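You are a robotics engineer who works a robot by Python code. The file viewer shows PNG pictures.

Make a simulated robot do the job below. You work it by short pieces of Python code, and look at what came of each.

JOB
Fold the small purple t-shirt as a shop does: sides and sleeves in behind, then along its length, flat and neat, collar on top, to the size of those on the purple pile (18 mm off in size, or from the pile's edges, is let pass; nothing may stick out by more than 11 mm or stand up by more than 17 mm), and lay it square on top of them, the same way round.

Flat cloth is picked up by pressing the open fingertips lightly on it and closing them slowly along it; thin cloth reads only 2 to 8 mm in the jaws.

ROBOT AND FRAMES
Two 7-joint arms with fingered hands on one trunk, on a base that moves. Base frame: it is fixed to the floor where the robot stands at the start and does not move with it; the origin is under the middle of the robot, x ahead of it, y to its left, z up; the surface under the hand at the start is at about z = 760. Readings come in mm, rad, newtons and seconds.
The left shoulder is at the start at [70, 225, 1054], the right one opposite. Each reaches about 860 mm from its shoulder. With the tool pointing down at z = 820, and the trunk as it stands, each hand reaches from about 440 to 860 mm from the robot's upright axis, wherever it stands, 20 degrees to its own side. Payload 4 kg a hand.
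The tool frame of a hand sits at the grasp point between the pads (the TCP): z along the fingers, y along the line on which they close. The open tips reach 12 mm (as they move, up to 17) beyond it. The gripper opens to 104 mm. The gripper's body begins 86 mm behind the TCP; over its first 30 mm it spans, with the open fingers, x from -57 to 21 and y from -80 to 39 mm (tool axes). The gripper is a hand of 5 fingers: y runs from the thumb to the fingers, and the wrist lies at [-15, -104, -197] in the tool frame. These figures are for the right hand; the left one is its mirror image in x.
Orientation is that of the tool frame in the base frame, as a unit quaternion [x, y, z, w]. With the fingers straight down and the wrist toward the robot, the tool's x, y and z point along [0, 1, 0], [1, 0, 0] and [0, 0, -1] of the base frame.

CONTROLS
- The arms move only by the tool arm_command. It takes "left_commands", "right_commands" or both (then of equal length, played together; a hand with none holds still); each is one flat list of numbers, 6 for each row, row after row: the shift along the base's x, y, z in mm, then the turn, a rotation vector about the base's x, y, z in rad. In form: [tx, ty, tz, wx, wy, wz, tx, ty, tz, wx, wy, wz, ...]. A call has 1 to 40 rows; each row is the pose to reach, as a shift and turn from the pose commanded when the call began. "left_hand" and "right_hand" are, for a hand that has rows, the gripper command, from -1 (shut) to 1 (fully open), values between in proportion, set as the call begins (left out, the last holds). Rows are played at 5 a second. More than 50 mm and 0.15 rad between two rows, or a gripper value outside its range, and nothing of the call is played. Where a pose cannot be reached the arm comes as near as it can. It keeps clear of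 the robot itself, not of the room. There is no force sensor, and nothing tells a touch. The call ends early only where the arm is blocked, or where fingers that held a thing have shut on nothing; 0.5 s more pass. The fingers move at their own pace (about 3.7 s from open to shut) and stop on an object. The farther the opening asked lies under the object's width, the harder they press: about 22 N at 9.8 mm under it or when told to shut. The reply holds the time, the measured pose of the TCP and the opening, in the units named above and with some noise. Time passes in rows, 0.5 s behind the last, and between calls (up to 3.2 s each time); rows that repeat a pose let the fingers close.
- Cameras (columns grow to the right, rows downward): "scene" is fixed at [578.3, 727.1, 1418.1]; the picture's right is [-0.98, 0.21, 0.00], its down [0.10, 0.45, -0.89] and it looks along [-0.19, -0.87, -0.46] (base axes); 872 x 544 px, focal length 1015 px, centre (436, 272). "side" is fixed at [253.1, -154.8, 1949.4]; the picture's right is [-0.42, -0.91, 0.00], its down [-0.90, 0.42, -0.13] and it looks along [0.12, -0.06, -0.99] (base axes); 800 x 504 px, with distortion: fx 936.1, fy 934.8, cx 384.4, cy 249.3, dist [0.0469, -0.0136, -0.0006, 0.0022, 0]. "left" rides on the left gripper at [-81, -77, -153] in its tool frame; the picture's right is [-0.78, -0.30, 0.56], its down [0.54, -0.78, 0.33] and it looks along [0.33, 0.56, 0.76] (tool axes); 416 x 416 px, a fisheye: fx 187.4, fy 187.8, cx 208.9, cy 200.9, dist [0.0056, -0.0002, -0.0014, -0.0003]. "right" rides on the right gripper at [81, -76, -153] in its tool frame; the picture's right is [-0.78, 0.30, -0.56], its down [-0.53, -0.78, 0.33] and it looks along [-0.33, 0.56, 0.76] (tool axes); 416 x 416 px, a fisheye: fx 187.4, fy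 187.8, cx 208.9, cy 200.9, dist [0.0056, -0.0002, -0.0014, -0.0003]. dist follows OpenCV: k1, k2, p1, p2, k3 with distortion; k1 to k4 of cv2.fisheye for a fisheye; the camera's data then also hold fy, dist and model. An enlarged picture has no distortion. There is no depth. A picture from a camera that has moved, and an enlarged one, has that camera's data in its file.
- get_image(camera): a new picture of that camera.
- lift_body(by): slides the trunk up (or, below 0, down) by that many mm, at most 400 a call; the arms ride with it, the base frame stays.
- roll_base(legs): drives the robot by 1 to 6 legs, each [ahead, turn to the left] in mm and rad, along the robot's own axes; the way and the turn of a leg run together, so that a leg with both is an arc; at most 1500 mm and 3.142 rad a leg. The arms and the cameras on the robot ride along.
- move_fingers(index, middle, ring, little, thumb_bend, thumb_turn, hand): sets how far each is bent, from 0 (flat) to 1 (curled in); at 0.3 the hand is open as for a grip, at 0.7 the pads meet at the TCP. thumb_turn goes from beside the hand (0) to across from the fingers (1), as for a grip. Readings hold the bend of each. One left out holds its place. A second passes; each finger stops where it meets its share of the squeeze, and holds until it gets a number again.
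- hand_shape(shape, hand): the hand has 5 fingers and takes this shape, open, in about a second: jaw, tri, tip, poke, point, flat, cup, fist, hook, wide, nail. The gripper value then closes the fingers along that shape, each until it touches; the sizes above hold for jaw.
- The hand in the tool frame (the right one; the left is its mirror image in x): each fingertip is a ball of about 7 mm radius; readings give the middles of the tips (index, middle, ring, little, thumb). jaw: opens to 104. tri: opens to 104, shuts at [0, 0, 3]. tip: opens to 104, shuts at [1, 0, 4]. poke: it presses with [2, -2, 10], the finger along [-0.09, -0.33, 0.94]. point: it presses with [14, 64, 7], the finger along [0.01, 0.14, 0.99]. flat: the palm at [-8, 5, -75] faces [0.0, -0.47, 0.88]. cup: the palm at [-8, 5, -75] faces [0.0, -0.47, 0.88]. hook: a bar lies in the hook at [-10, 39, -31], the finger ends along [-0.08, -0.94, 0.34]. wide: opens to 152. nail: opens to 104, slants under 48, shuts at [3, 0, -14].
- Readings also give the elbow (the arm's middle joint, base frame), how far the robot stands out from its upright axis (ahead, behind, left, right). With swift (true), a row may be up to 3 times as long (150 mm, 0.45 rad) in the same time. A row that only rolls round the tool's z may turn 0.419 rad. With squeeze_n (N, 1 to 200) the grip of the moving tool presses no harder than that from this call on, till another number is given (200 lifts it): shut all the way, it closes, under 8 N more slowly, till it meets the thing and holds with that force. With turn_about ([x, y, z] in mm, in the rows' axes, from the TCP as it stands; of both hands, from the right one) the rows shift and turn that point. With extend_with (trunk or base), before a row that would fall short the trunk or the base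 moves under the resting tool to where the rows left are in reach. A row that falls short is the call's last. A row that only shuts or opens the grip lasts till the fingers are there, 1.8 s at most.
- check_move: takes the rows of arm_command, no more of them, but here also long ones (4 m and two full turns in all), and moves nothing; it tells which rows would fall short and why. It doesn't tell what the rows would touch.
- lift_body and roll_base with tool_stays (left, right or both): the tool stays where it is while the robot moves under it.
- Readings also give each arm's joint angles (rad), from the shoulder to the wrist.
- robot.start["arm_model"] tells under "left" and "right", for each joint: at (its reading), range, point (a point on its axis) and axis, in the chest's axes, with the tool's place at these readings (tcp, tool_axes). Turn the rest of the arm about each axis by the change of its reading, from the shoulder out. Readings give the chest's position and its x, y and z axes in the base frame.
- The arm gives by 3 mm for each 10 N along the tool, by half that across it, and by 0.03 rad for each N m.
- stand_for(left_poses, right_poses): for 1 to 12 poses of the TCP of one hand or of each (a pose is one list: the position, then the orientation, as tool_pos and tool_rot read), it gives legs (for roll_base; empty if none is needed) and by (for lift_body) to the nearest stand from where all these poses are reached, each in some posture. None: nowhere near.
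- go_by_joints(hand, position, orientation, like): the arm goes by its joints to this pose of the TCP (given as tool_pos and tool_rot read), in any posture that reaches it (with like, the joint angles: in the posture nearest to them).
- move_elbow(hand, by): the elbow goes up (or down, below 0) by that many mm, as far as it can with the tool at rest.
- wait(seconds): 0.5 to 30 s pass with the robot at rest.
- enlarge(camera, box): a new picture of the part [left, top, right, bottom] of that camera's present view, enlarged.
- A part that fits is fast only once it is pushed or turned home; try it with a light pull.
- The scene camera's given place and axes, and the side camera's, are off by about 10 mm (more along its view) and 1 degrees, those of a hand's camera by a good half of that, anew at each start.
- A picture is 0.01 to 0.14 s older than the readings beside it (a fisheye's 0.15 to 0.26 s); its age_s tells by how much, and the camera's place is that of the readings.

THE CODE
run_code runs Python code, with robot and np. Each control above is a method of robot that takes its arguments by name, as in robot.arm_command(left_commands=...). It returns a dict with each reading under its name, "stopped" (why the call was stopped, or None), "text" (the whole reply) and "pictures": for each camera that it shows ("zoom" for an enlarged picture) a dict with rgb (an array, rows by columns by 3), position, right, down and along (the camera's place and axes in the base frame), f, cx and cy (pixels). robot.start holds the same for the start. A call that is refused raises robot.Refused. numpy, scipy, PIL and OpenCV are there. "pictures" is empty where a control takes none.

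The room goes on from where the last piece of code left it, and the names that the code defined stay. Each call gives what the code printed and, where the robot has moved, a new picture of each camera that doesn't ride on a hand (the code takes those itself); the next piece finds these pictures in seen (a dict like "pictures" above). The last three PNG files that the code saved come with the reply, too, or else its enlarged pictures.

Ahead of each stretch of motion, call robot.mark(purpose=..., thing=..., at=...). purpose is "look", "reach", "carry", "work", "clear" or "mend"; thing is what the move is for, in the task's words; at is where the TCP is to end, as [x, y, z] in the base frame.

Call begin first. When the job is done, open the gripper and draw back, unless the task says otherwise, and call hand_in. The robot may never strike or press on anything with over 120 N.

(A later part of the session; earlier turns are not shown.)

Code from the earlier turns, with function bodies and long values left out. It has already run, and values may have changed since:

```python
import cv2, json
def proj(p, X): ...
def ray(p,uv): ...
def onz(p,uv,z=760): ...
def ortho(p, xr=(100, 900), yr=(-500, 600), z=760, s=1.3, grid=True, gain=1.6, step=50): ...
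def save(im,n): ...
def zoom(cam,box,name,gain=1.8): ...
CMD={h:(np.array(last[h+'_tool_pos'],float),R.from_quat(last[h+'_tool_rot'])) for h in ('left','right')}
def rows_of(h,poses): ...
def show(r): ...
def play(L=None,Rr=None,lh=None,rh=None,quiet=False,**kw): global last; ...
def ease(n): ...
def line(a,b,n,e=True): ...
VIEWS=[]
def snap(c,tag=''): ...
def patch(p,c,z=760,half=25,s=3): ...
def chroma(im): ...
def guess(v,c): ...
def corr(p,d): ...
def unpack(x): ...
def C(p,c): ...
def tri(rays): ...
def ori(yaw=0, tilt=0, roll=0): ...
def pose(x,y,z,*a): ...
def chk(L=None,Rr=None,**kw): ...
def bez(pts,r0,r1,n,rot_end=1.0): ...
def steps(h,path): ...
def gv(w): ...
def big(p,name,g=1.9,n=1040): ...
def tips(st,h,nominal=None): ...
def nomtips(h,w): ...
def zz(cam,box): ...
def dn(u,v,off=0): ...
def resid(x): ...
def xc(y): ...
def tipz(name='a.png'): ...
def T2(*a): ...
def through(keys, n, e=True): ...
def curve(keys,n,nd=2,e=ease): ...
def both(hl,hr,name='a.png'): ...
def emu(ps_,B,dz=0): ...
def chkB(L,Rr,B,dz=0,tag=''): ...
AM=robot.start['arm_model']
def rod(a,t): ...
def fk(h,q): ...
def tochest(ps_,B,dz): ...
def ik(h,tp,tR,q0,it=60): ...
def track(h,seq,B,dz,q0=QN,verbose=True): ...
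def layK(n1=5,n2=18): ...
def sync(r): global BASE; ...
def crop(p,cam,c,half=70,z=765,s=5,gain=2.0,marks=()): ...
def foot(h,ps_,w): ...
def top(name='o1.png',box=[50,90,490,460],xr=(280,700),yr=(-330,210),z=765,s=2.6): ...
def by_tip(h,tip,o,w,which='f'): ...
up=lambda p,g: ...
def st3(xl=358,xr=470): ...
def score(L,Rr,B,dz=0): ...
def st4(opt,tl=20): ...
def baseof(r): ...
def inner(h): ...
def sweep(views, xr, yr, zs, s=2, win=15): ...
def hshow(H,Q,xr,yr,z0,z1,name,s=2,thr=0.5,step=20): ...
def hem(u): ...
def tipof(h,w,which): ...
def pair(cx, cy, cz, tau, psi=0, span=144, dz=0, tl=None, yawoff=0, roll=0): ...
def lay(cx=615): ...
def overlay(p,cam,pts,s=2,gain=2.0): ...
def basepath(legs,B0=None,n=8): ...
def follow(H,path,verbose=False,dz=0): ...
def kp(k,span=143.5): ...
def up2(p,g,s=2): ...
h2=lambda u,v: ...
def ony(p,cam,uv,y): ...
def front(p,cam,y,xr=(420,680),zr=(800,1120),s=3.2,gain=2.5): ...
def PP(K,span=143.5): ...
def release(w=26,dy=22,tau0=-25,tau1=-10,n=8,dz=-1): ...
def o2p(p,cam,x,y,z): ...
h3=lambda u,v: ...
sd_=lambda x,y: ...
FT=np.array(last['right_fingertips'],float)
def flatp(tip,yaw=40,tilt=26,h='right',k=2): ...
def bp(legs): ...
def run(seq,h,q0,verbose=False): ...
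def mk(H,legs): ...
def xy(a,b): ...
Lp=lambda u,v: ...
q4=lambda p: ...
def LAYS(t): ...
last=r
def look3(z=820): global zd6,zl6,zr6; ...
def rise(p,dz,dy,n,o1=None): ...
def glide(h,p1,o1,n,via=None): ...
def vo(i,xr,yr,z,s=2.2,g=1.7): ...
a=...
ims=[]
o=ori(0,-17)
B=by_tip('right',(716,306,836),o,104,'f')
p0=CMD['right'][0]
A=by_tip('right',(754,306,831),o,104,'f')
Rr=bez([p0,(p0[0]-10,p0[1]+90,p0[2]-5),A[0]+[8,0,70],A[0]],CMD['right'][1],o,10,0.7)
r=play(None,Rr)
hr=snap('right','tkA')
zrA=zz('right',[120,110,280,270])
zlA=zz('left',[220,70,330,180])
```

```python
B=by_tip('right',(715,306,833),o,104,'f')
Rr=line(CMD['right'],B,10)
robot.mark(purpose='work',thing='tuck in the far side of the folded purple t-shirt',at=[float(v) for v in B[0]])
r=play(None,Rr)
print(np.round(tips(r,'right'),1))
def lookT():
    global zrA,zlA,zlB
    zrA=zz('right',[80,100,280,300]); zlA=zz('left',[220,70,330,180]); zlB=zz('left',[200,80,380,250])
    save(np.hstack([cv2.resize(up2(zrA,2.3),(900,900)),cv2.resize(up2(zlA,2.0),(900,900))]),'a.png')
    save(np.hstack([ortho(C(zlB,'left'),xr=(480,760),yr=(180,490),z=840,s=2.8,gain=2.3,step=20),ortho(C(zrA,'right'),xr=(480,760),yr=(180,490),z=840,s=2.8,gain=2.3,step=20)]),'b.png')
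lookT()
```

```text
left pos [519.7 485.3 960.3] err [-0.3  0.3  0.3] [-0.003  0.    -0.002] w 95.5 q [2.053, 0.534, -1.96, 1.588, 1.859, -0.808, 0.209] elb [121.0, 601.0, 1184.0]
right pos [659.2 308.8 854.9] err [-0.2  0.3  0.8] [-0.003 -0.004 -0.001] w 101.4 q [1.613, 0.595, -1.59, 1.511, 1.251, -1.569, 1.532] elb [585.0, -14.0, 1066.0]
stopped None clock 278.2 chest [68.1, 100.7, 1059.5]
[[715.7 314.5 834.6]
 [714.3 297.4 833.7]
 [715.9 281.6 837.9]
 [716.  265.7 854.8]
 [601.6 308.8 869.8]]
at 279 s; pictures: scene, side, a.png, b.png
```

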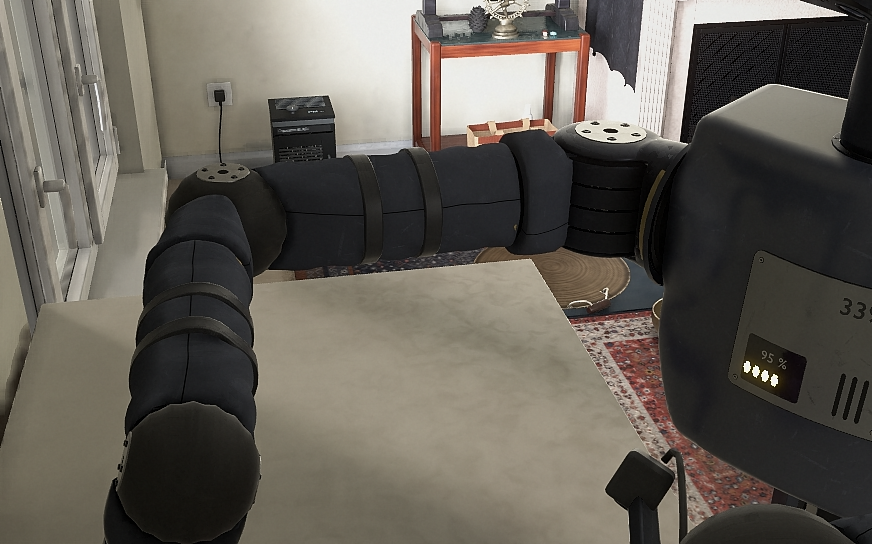

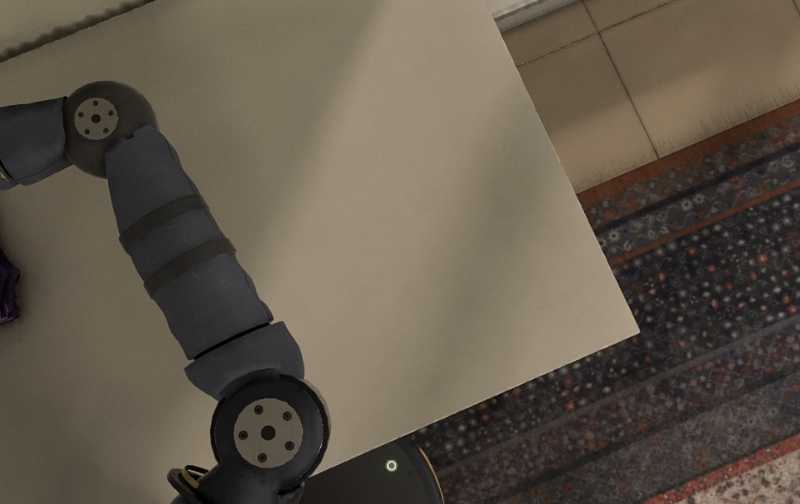

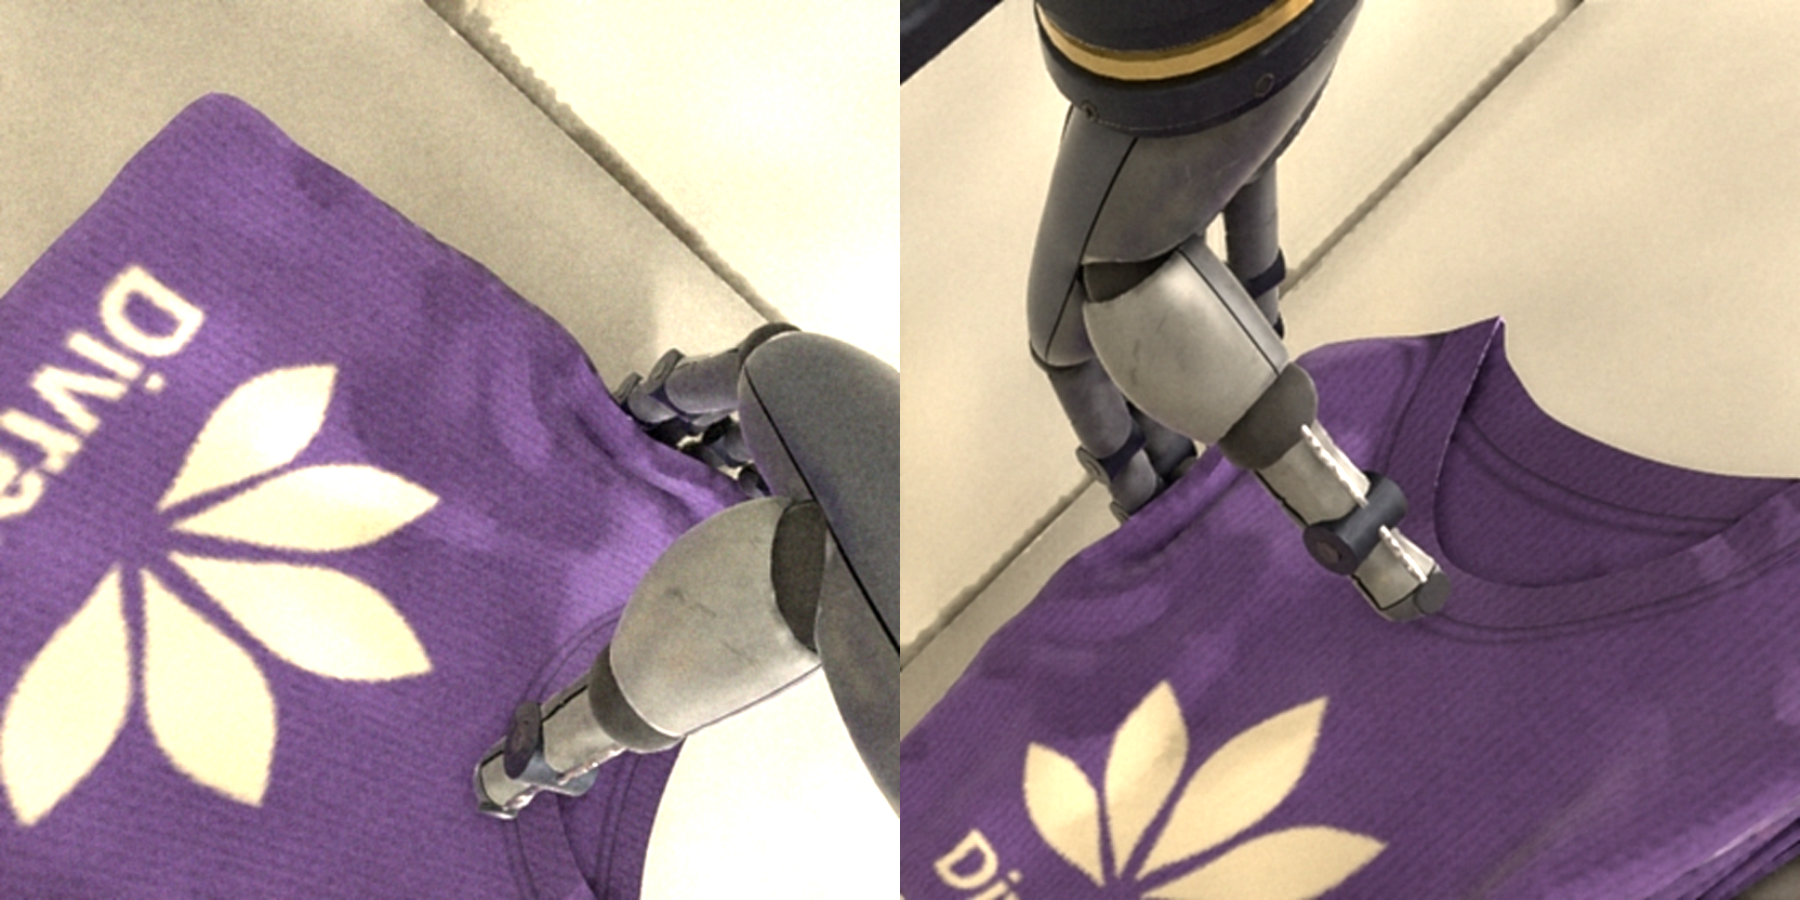

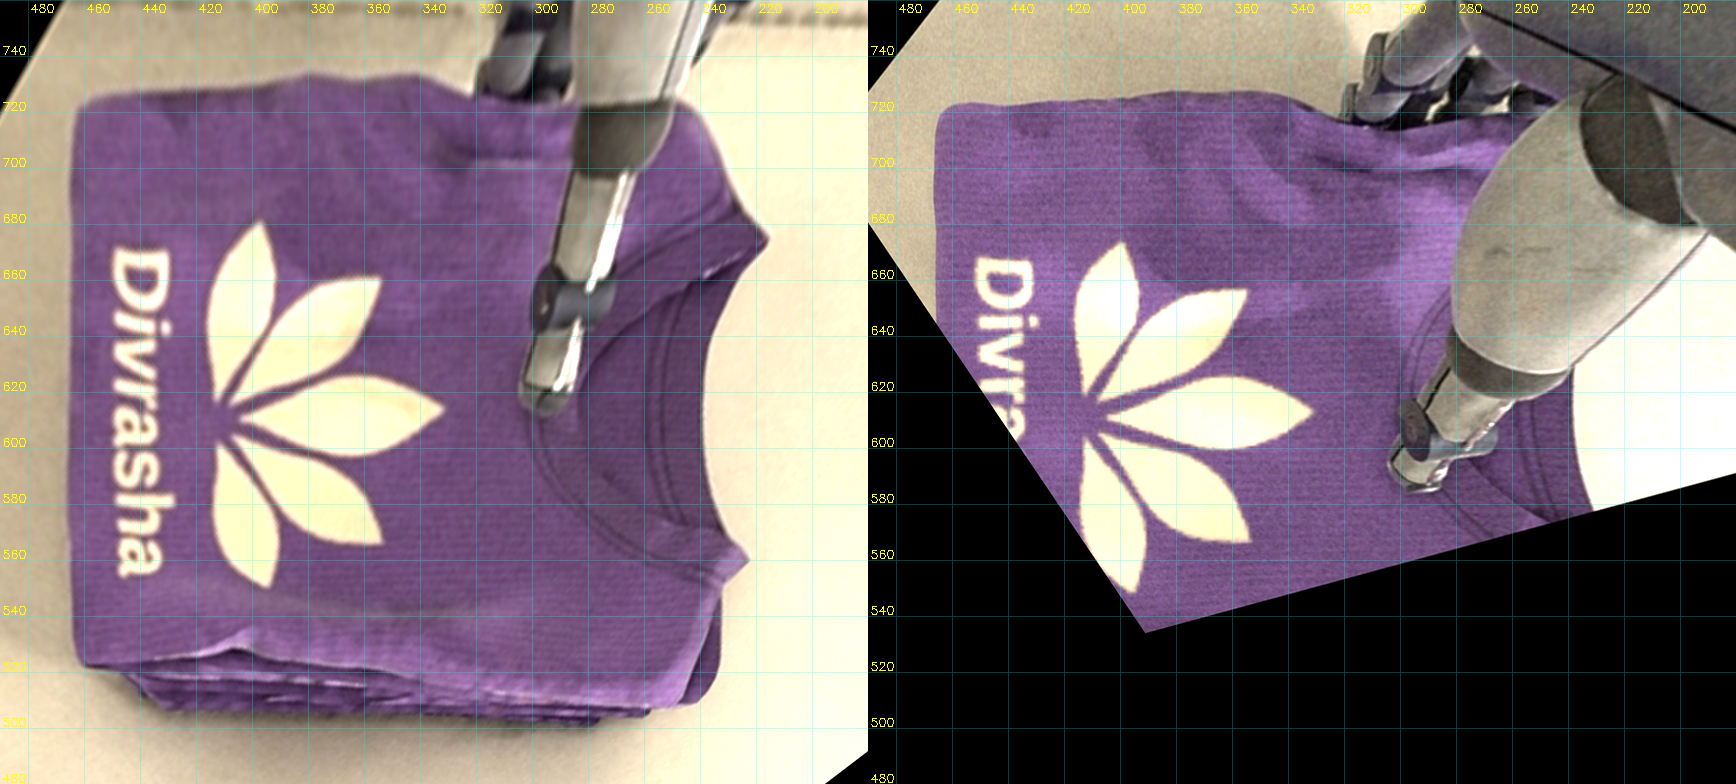

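```python
keys=[(712,833.5),(709,833.5),(709,832),(713,830),(720,829),(729,828),(739,828),(749,829)]
Rr=[by_tip('right',(x,306,z),o,104,'f') for x,z in keys]
r=play(None,Rr)
print(np.round(tips(r,'right'),1))
lookT()
```

```text
left pos [519.7 485.3 960.6] err [-0.3  0.3  0.6] [-0.003  0.    -0.002] w 95.5 q [2.047, 0.534, -1.962, 1.59, 1.852, -0.803, 0.213] elb [122.0, 602.0, 1185.0]
right pos [693.  308.8 850.8] err [-0.4  0.3  0.7] [-0.005 -0.002  0.002] w 101.8 q [1.604, 0.578, -1.6, 1.381, 1.251, -1.517, 1.429] elb [584.0, -9.0, 1067.0]
stopped None clock 283.4 chest [68.1, 100.6, 1062.6]
[[747.8 315.  830.6]
 [748.1 297.5 829.5]
 [749.7 281.7 833.7]
 [750.6 265.8 852. ]
 [635.4 308.7 865.9]]
at 284 s; pictures: scene, side, a.png, b.png
```

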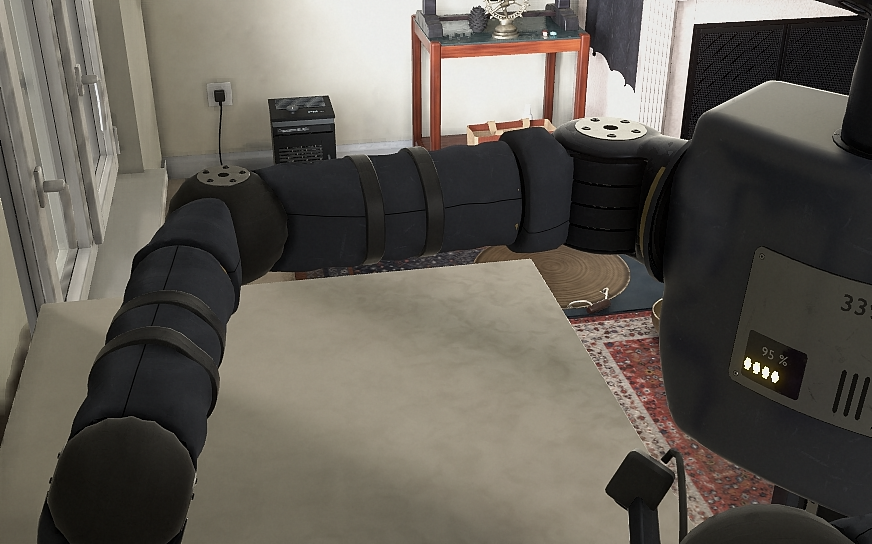

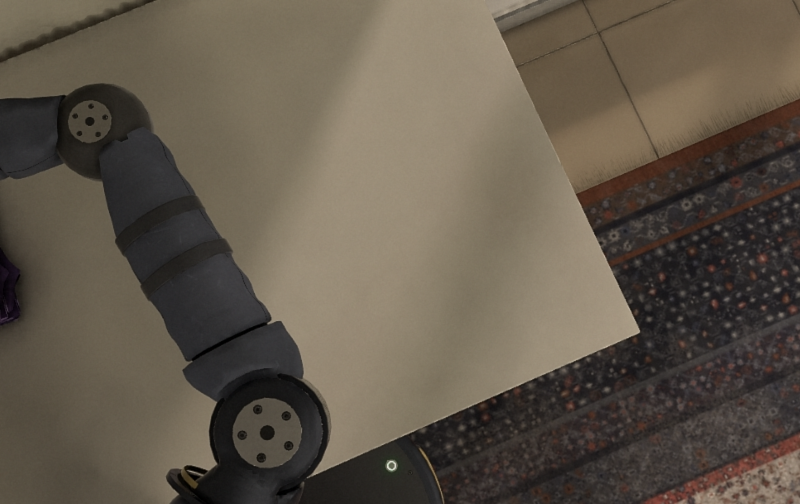

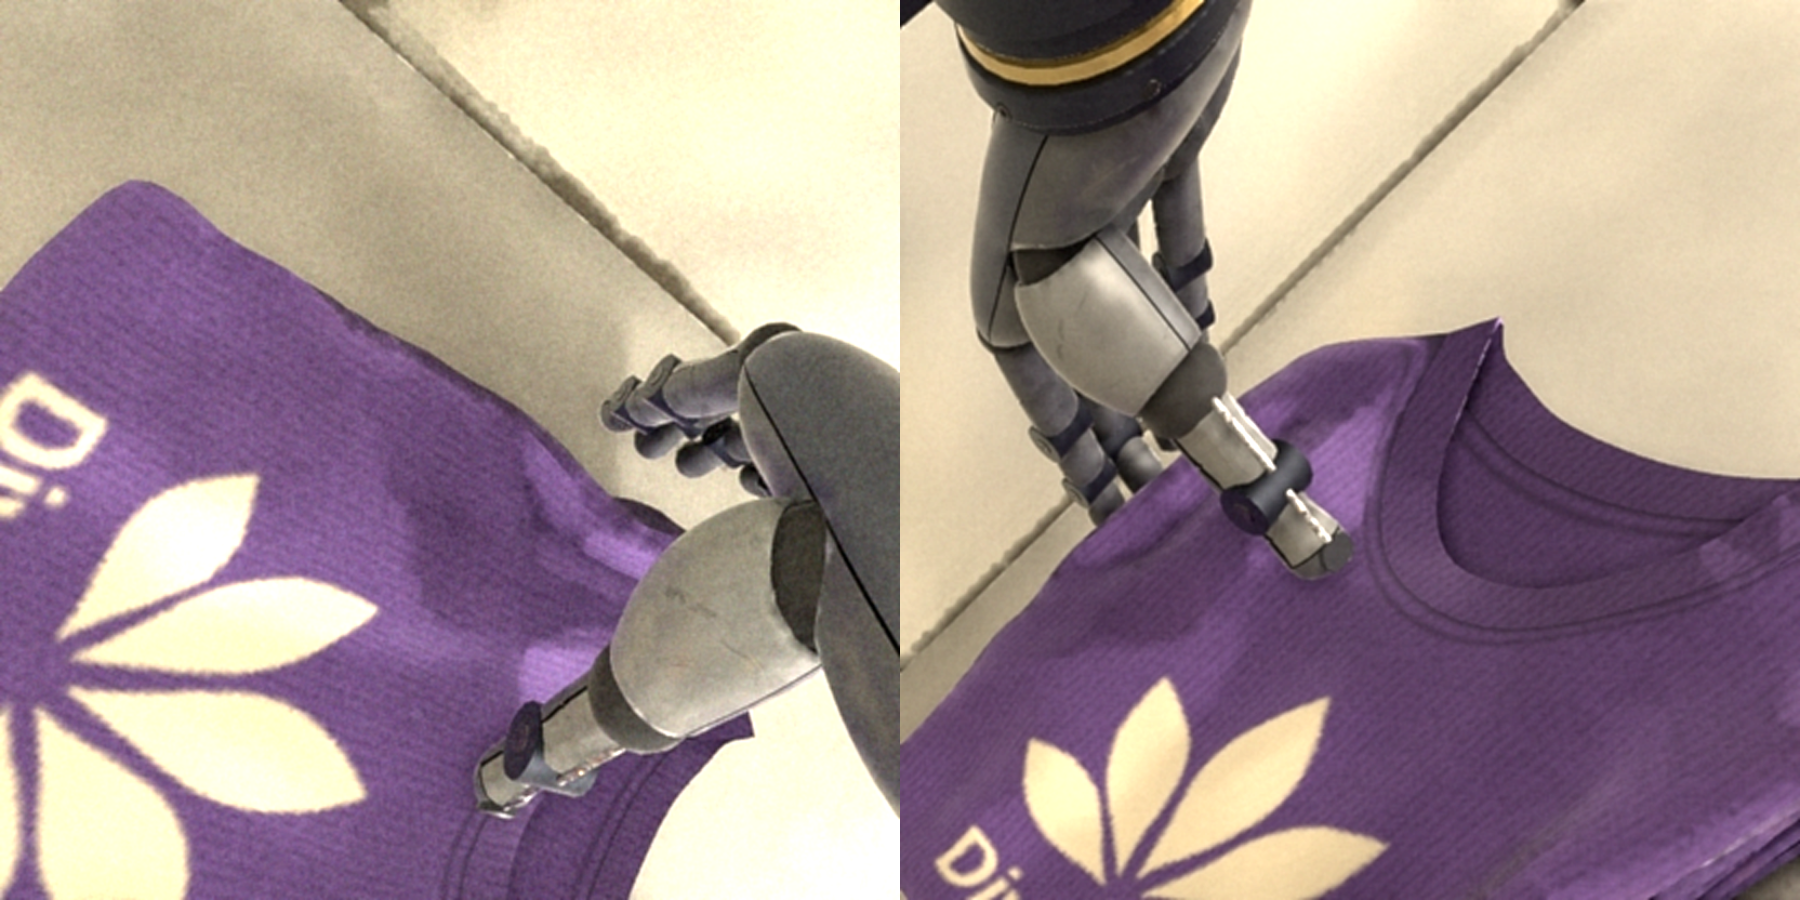

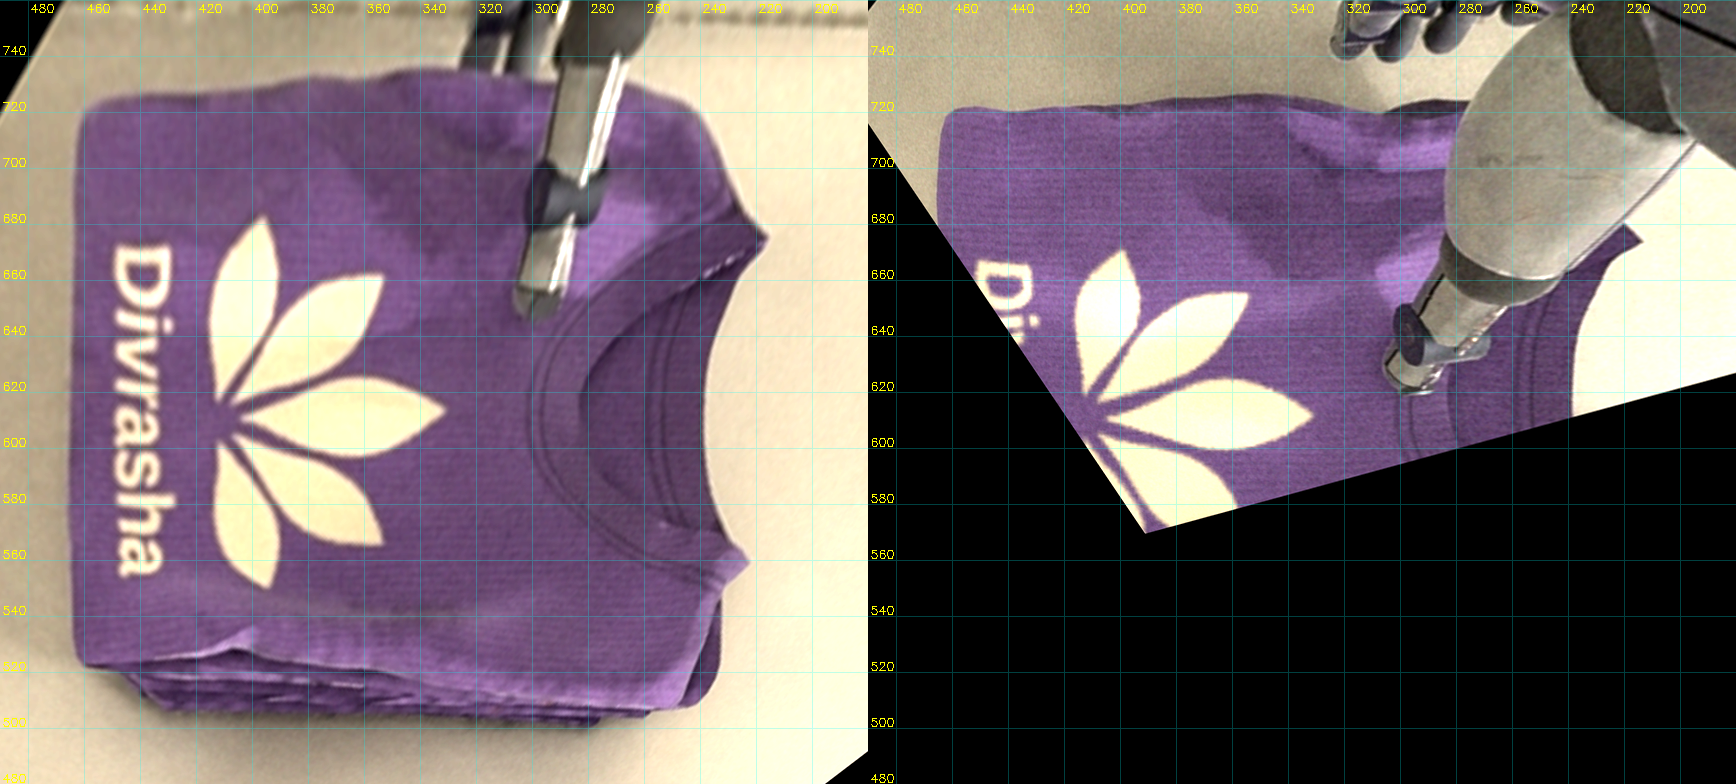

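```python
zl10=zz('left',[225,95,305,175]); zr10=zz('right',[110,150,240,280])
xr=(620,750);yr=(230,420)
H,Q=sweep([(zl10,'left'),(zr10,'right')],xr,yr,np.arange(830,872,0.5),s=4,win=9); hshow(H,Q,xr,yr,830,870,'c.png',s=4,thr=0.45,step=10)
save(np.vstack([np.hstack([ortho(C(zl10,'left'),xr=(650,750),yr=(230,420),z=z,s=4.5,gain=2.3,step=20),ortho(C(zr10,'right'),xr=(650,750),yr=(230,420),z=z,s=4.5,gain=2.3,step=20)]) for z in (848,856)]),'a.png')
```

```text
at 287 s; pictures: c.png, a.png
```

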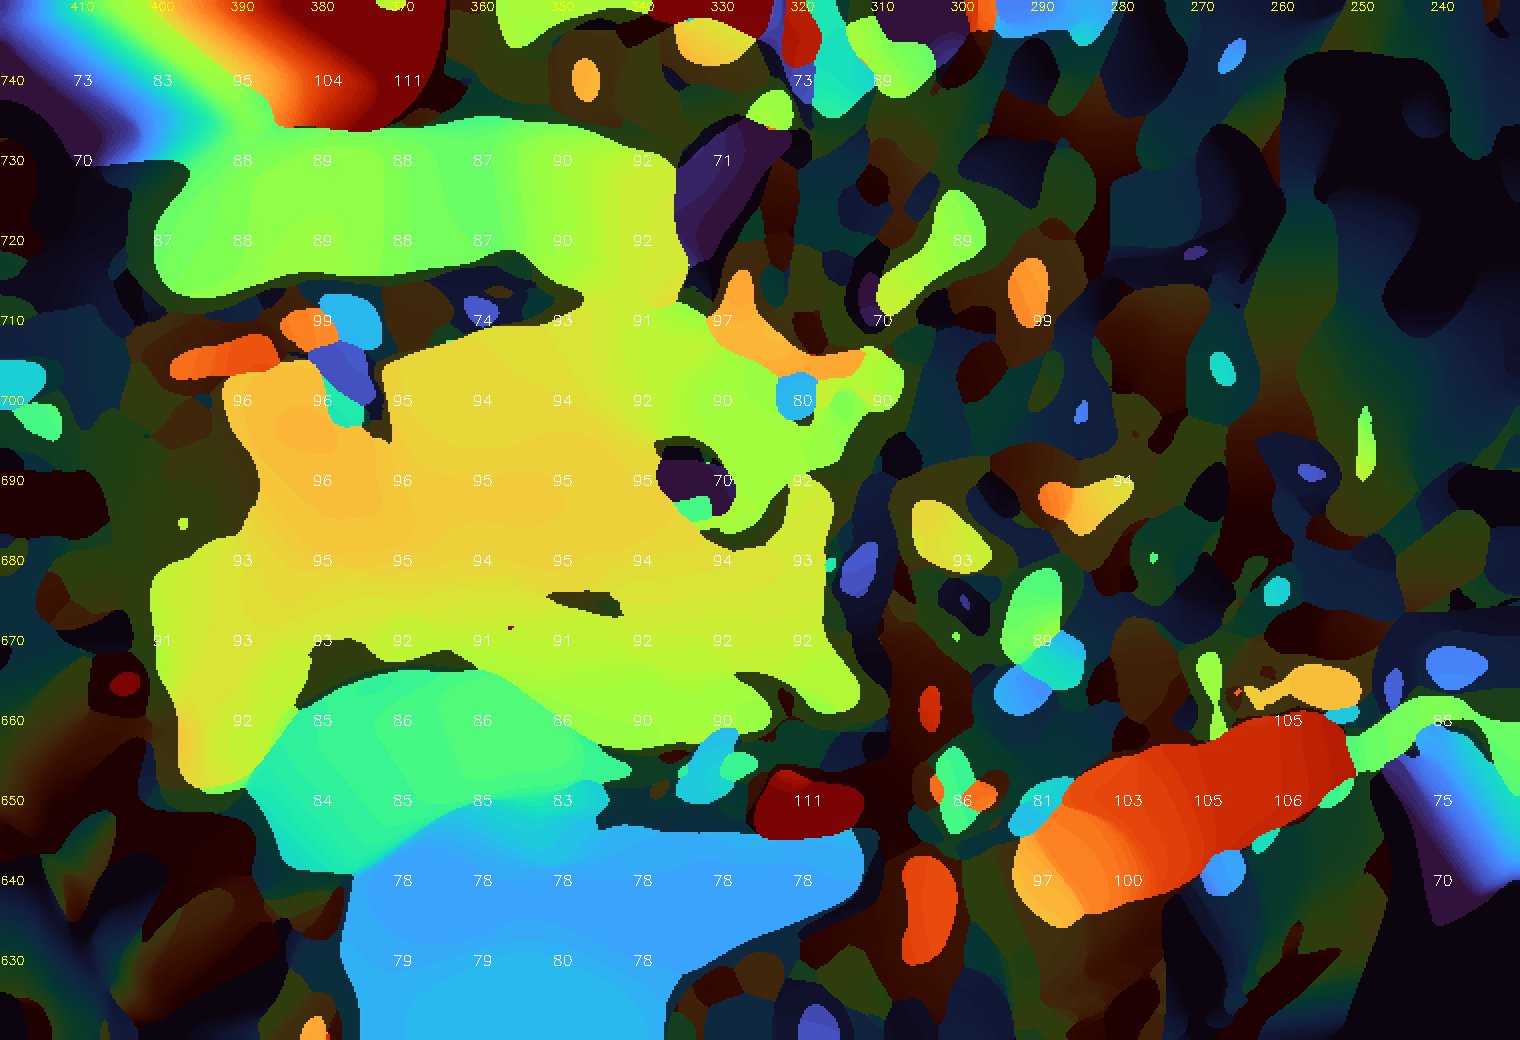

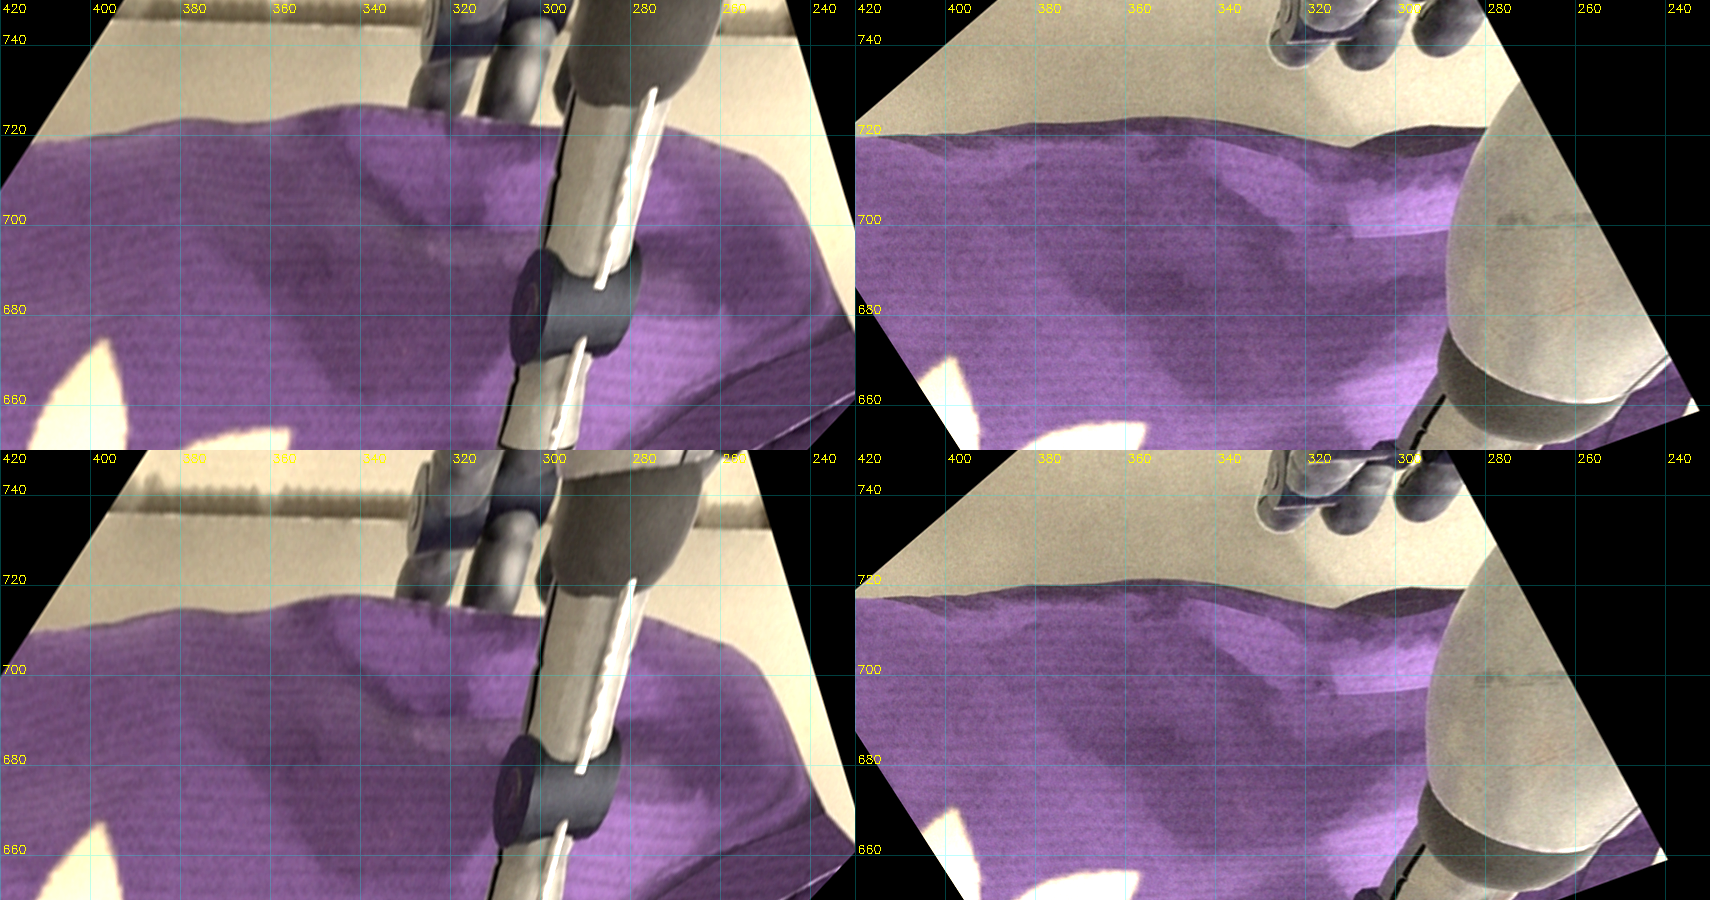

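```python
print(np.round(FT,1))
def ftips(P,h='left'):
    t=FT.copy()
    if h=='left': t[:,0]*=-1
    return P[0]+P[1].apply(t)
AMl=np.array(AM['left']['range']); print(AMl)
for yaw in (0,-10,-20):
  for tilt in (-25,-15,-5):
    P=flatp((490,280,829),yaw,tilt,'left',1)
    Lp=bez([CMD['left'][0],CMD['left'][0]*0.4+P[0]*0.6+[0,0,40],P[0]+[-5,0,50],P[0]],CMD['left'][1],P[1],12,0.7)
    t=robot.check_move(left_commands=rows_of('left',Lp))['text']
    print(yaw,tilt,np.round(P[0]),np.round(ftips(P)).tolist(),t.split('\n')[0][:200])
for tilt in (22,26):
    P=flatp((715,340,836),0,tilt,'left',1)
    Lp=bez([CMD['left'][0],P[0]+[0,0,80],P[0]],CMD['left'][1],P[1],12,0.7)
    t=robot.check_move(left_commands=rows_of('left',Lp))['text']
    print(tilt,np.round(P[0]),np.round(ftips(P)).tolist(),np.round(P[0]+P[1].apply([8,5,-75])),np.round(P[0]+P[1].apply([15,-104,-197])),t.split('\n')[0][:200])
```

```text
[[ 11.1  95.  -22.2]
 [-11.4 103.4 -15.3]
 [-31.9  92.3 -18.7]
 [-52.8  72.3 -31.4]
 [ 47.   52.9 -45.7]]
[[-1.15192  2.96706]
 [-0.40143  2.56563]
 [-2.56563  2.56563]
 [ 0.03491  2.51327]
 [-2.86234  2.86234]
 [-2.00713  2.00713]
 [-3.00197  3.00197]]
0 -25 [390. 269. 859.] [[485.0, 258.0, 839.0], [490.0, 280.0, 829.0], [481.0, 300.0, 837.0], [469.0, 321.0, 857.0], [457.0, 222.0, 878.0]] every row is in reach
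0 -15 [386. 269. 841.] [[484.0, 258.0, 838.0], [490.0, 280.0, 829.0], [480.0, 300.0, 835.0], [464.0, 321.0, 853.0], [449.0, 222.0, 871.0]] every row is in reach
0 -5 [386. 269. 823.] [[482.0, 258.0, 837.0], [490.0, 280.0, 829.0], [479.0, 300.0, 833.0], [460.0, 321.0, 848.0], [442.0, 222.0, 864.0]] every row is in reach
-10 -25 [389. 286. 859.] [[481.0, 259.0, 839.0], [490.0, 280.0, 829.0], [485.0, 302.0, 837.0], [476.0, 324.0, 857.0], [447.0, 228.0, 878.0]] every row is in reach
-10 -15 [386. 287. 841.] [[480.0, 259.0, 838.0], [490.0, 280.0, 829.0], [484.0, 302.0, 835.0], [472.0, 325.0, 853.0], [440.0, 230.0, 871.0]] every row is in reach
-10 -5 [385. 287. 823.] [[478.0, 259.0, 837.0], [490.0, 280.0, 829.0], [483.0, 302.0, 833.0], [468.0, 326.0, 848.0], [433.0, 231.0, 864.0]] every row is in reach
-20 -25 [392. 304. 859.] [[478.0, 260.0, 839.0], [490.0, 280.0, 829.0], [489.0, 302.0, 837.0], [484.0, 326.0, 857.0], [439.0, 236.0, 878.0]] every row is in reach
-20 -15 [389. 305. 841.] [[476.0, 261.0, 838.0], [490.0, 280.0, 829.0], [488.0, 303.0, 835.0], [480.0, 328.0, 853.0], [432.0, 239.0, 871.0]] every row is in reach
-20 -5 [388. 305. 823.] [[475.0, 262.0, 837.0], [490.0, 280.0, 829.0], [487.0, 303.0, 833.0], [476.0, 329.0, 848.0], [425.0, 241.0, 864.0]] every row is in reach
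22 [625. 329. 783.] [[705.0, 318.0, 839.0], [715.0, 340.0, 836.0], [703.0, 360.0, 835.0], [680.0, 381.0, 839.0], [657.0, 282.0, 845.0]] [601. 337. 854.] [455. 344. 927.] every row is in reach
26 [629. 329. 777.] [[704.0, 318.0, 839.0], [715.0, 340.0, 836.0], [704.0, 360.0, 834.0], [680.0, 381.0, 837.0], [656.0, 282.0, 841.0]] [600. 337. 847.] [449. 344. 908.] every row is in reach
at 290 s; pictures: scene, side
```

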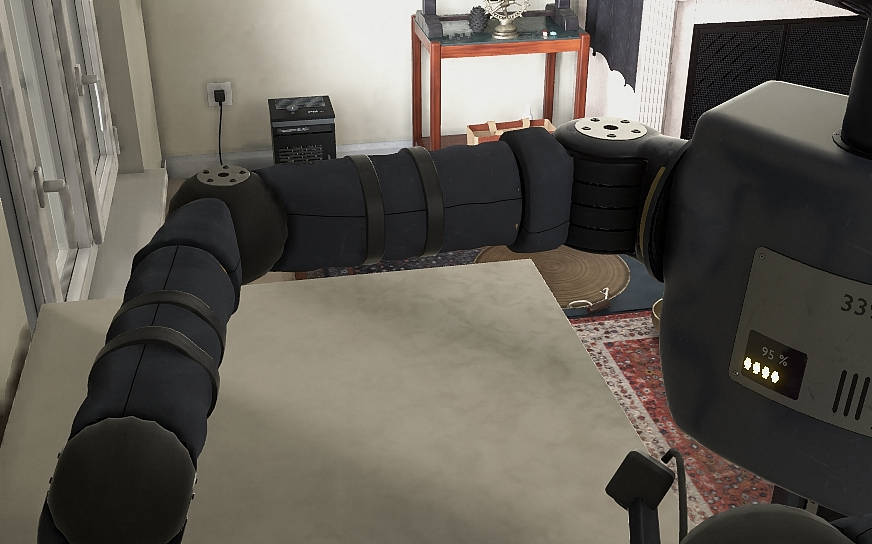

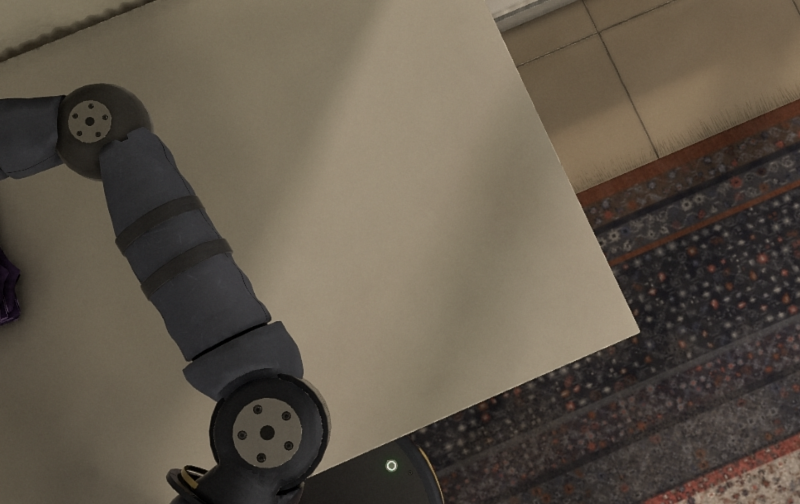

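```python
oL=ori(0,20)
AL=by_tip('left',(492,270,829),oL,96,'f')
pl0=CMD['left'][0]
L=bez([pl0,(470,400,950),AL[0]+[-12,10,90],AL[0]],CMD['left'][1],oL,14,0.7)
pr0=CMD['right'][0]
Rr=bez([pr0,pr0+[12,0,70],(720,260,950),(730,175,955)],CMD['right'][1],ori(8,-12),14,1.0)
print(steps('left',L),steps('right',Rr)); print(np.round([p[0] for p in L]))
t=chk(L,Rr)
print(np.round([p[0]+p[1].apply([0,55,4]) for p in L]))
```

```text
(np.float64(27.1), 0.051) (np.float64(17.8), 0.015)
[[514. 474. 959.]
 [506. 460. 956.]
 [497. 443. 953.]
 [488. 424. 948.]
 [478. 402. 941.]
 [468. 379. 932.]
 [459. 356. 921.]
 [451. 334. 908.]
 [445. 314. 893.]
 [440. 296. 876.]
 [437. 283. 859.]
 [437. 274. 841.]
 [437. 270. 826.]
 [439. 268. 814.]]
every row is in reach
left fingertips at the last pose, as now bent (base frame): [[493.0, 262.0, 831.0], [495.0, 279.0, 831.0], [494.0, 296.0, 835.0], [485.0, 311.0, 852.0], [383.0, 268.0, 793.0]]
right fingertips at the last pose, as now bent (base frame): [[784.0, 189.0, 941.0], [788.0, 172.0, 939.0], [791.0, 156.0, 943.0], [793.0, 141.0, 962.0], [672.0, 167.0, 966.0]]
[[568. 465. 956.]
 [561. 452. 955.]
 [552. 436. 953.]
 [543. 417. 950.]
 [533. 397. 946.]
 [523. 375. 939.]
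 [513. 354. 931.]
 [505. 333. 920.]
 [498. 313. 908.]
 [493. 296. 891.]
 [490. 283. 874.]
 [490. 274. 856.]
 [490. 270. 841.]
 [492. 268. 829.]]
at 293 s; pictures: scene, side
```

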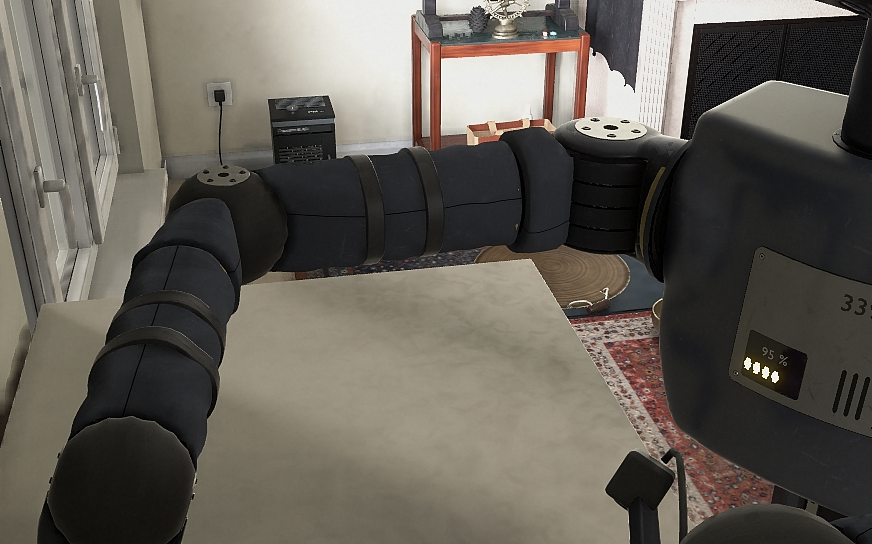

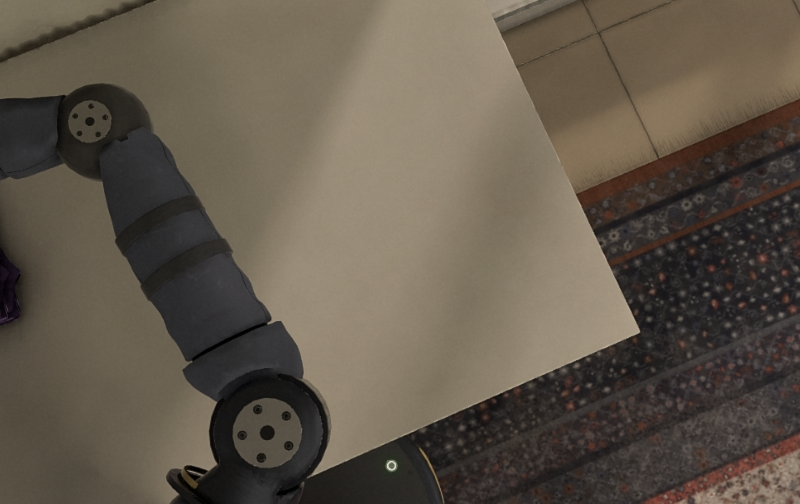

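```python
AL=by_tip('left',(491,270,827.5),oL,96,'f')
L=bez([pl0,(470,400,950),AL[0]+[-12,10,90],AL[0]],CMD['left'][1],oL,14,0.7)
robot.mark(purpose='reach',thing='near side of the folded purple t-shirt, to tuck it in',at=[float(v) for v in AL[0]])
r=play(L,Rr)
print(np.round(tips(r,'left'),1))
hl=snap('left','tkN'); hr=snap('right','tkN'); both(hl,hr,'a.png')
zd8=zz('side',[0,240,60,345]); save(up2(zd8,2.6),'c.png')
zr11=zz('right',[0,110,150,330])
save(np.hstack([ortho(C(hl,'left'),xr=(480,760),yr=(180,490),z=838,s=2.8,gain=1.9,step=20),ortho(C(zr11,'right'),xr=(480,760),yr=(180,490),z=840,s=2.8,gain=2.3,step=20)]),'b.png')
```

```text
left pos [436.8 267.3 812.6] err [-0.9 -0.2  0.3] [-0.    -0.001  0.001] w 95.5 q [1.693, 0.23, -2.061, 2.304, 0.278, -1.271, 1.885] elb [225.0, 560.0, 1088.0]
right pos [729.4 175.8 955.6] err [-0.6  0.8  0.6] [ 0.002 -0.001 -0.002] w 101.8 q [1.772, 0.953, -1.524, 1.618, 1.3, -1.588, 1.117] elb [570.0, -134.0, 1100.0]
stopped None clock 296.1 chest [68.2, 100.7, 1062.9]
[[491.4 262.2 829.4]
 [493.9 278.2 829.7]
 [493.4 295.  833.5]
 [483.9 309.8 849.7]
 [381.7 267.3 791.4]]
at 299 s; pictures: scene, side, a.png, c.png, b.png
```

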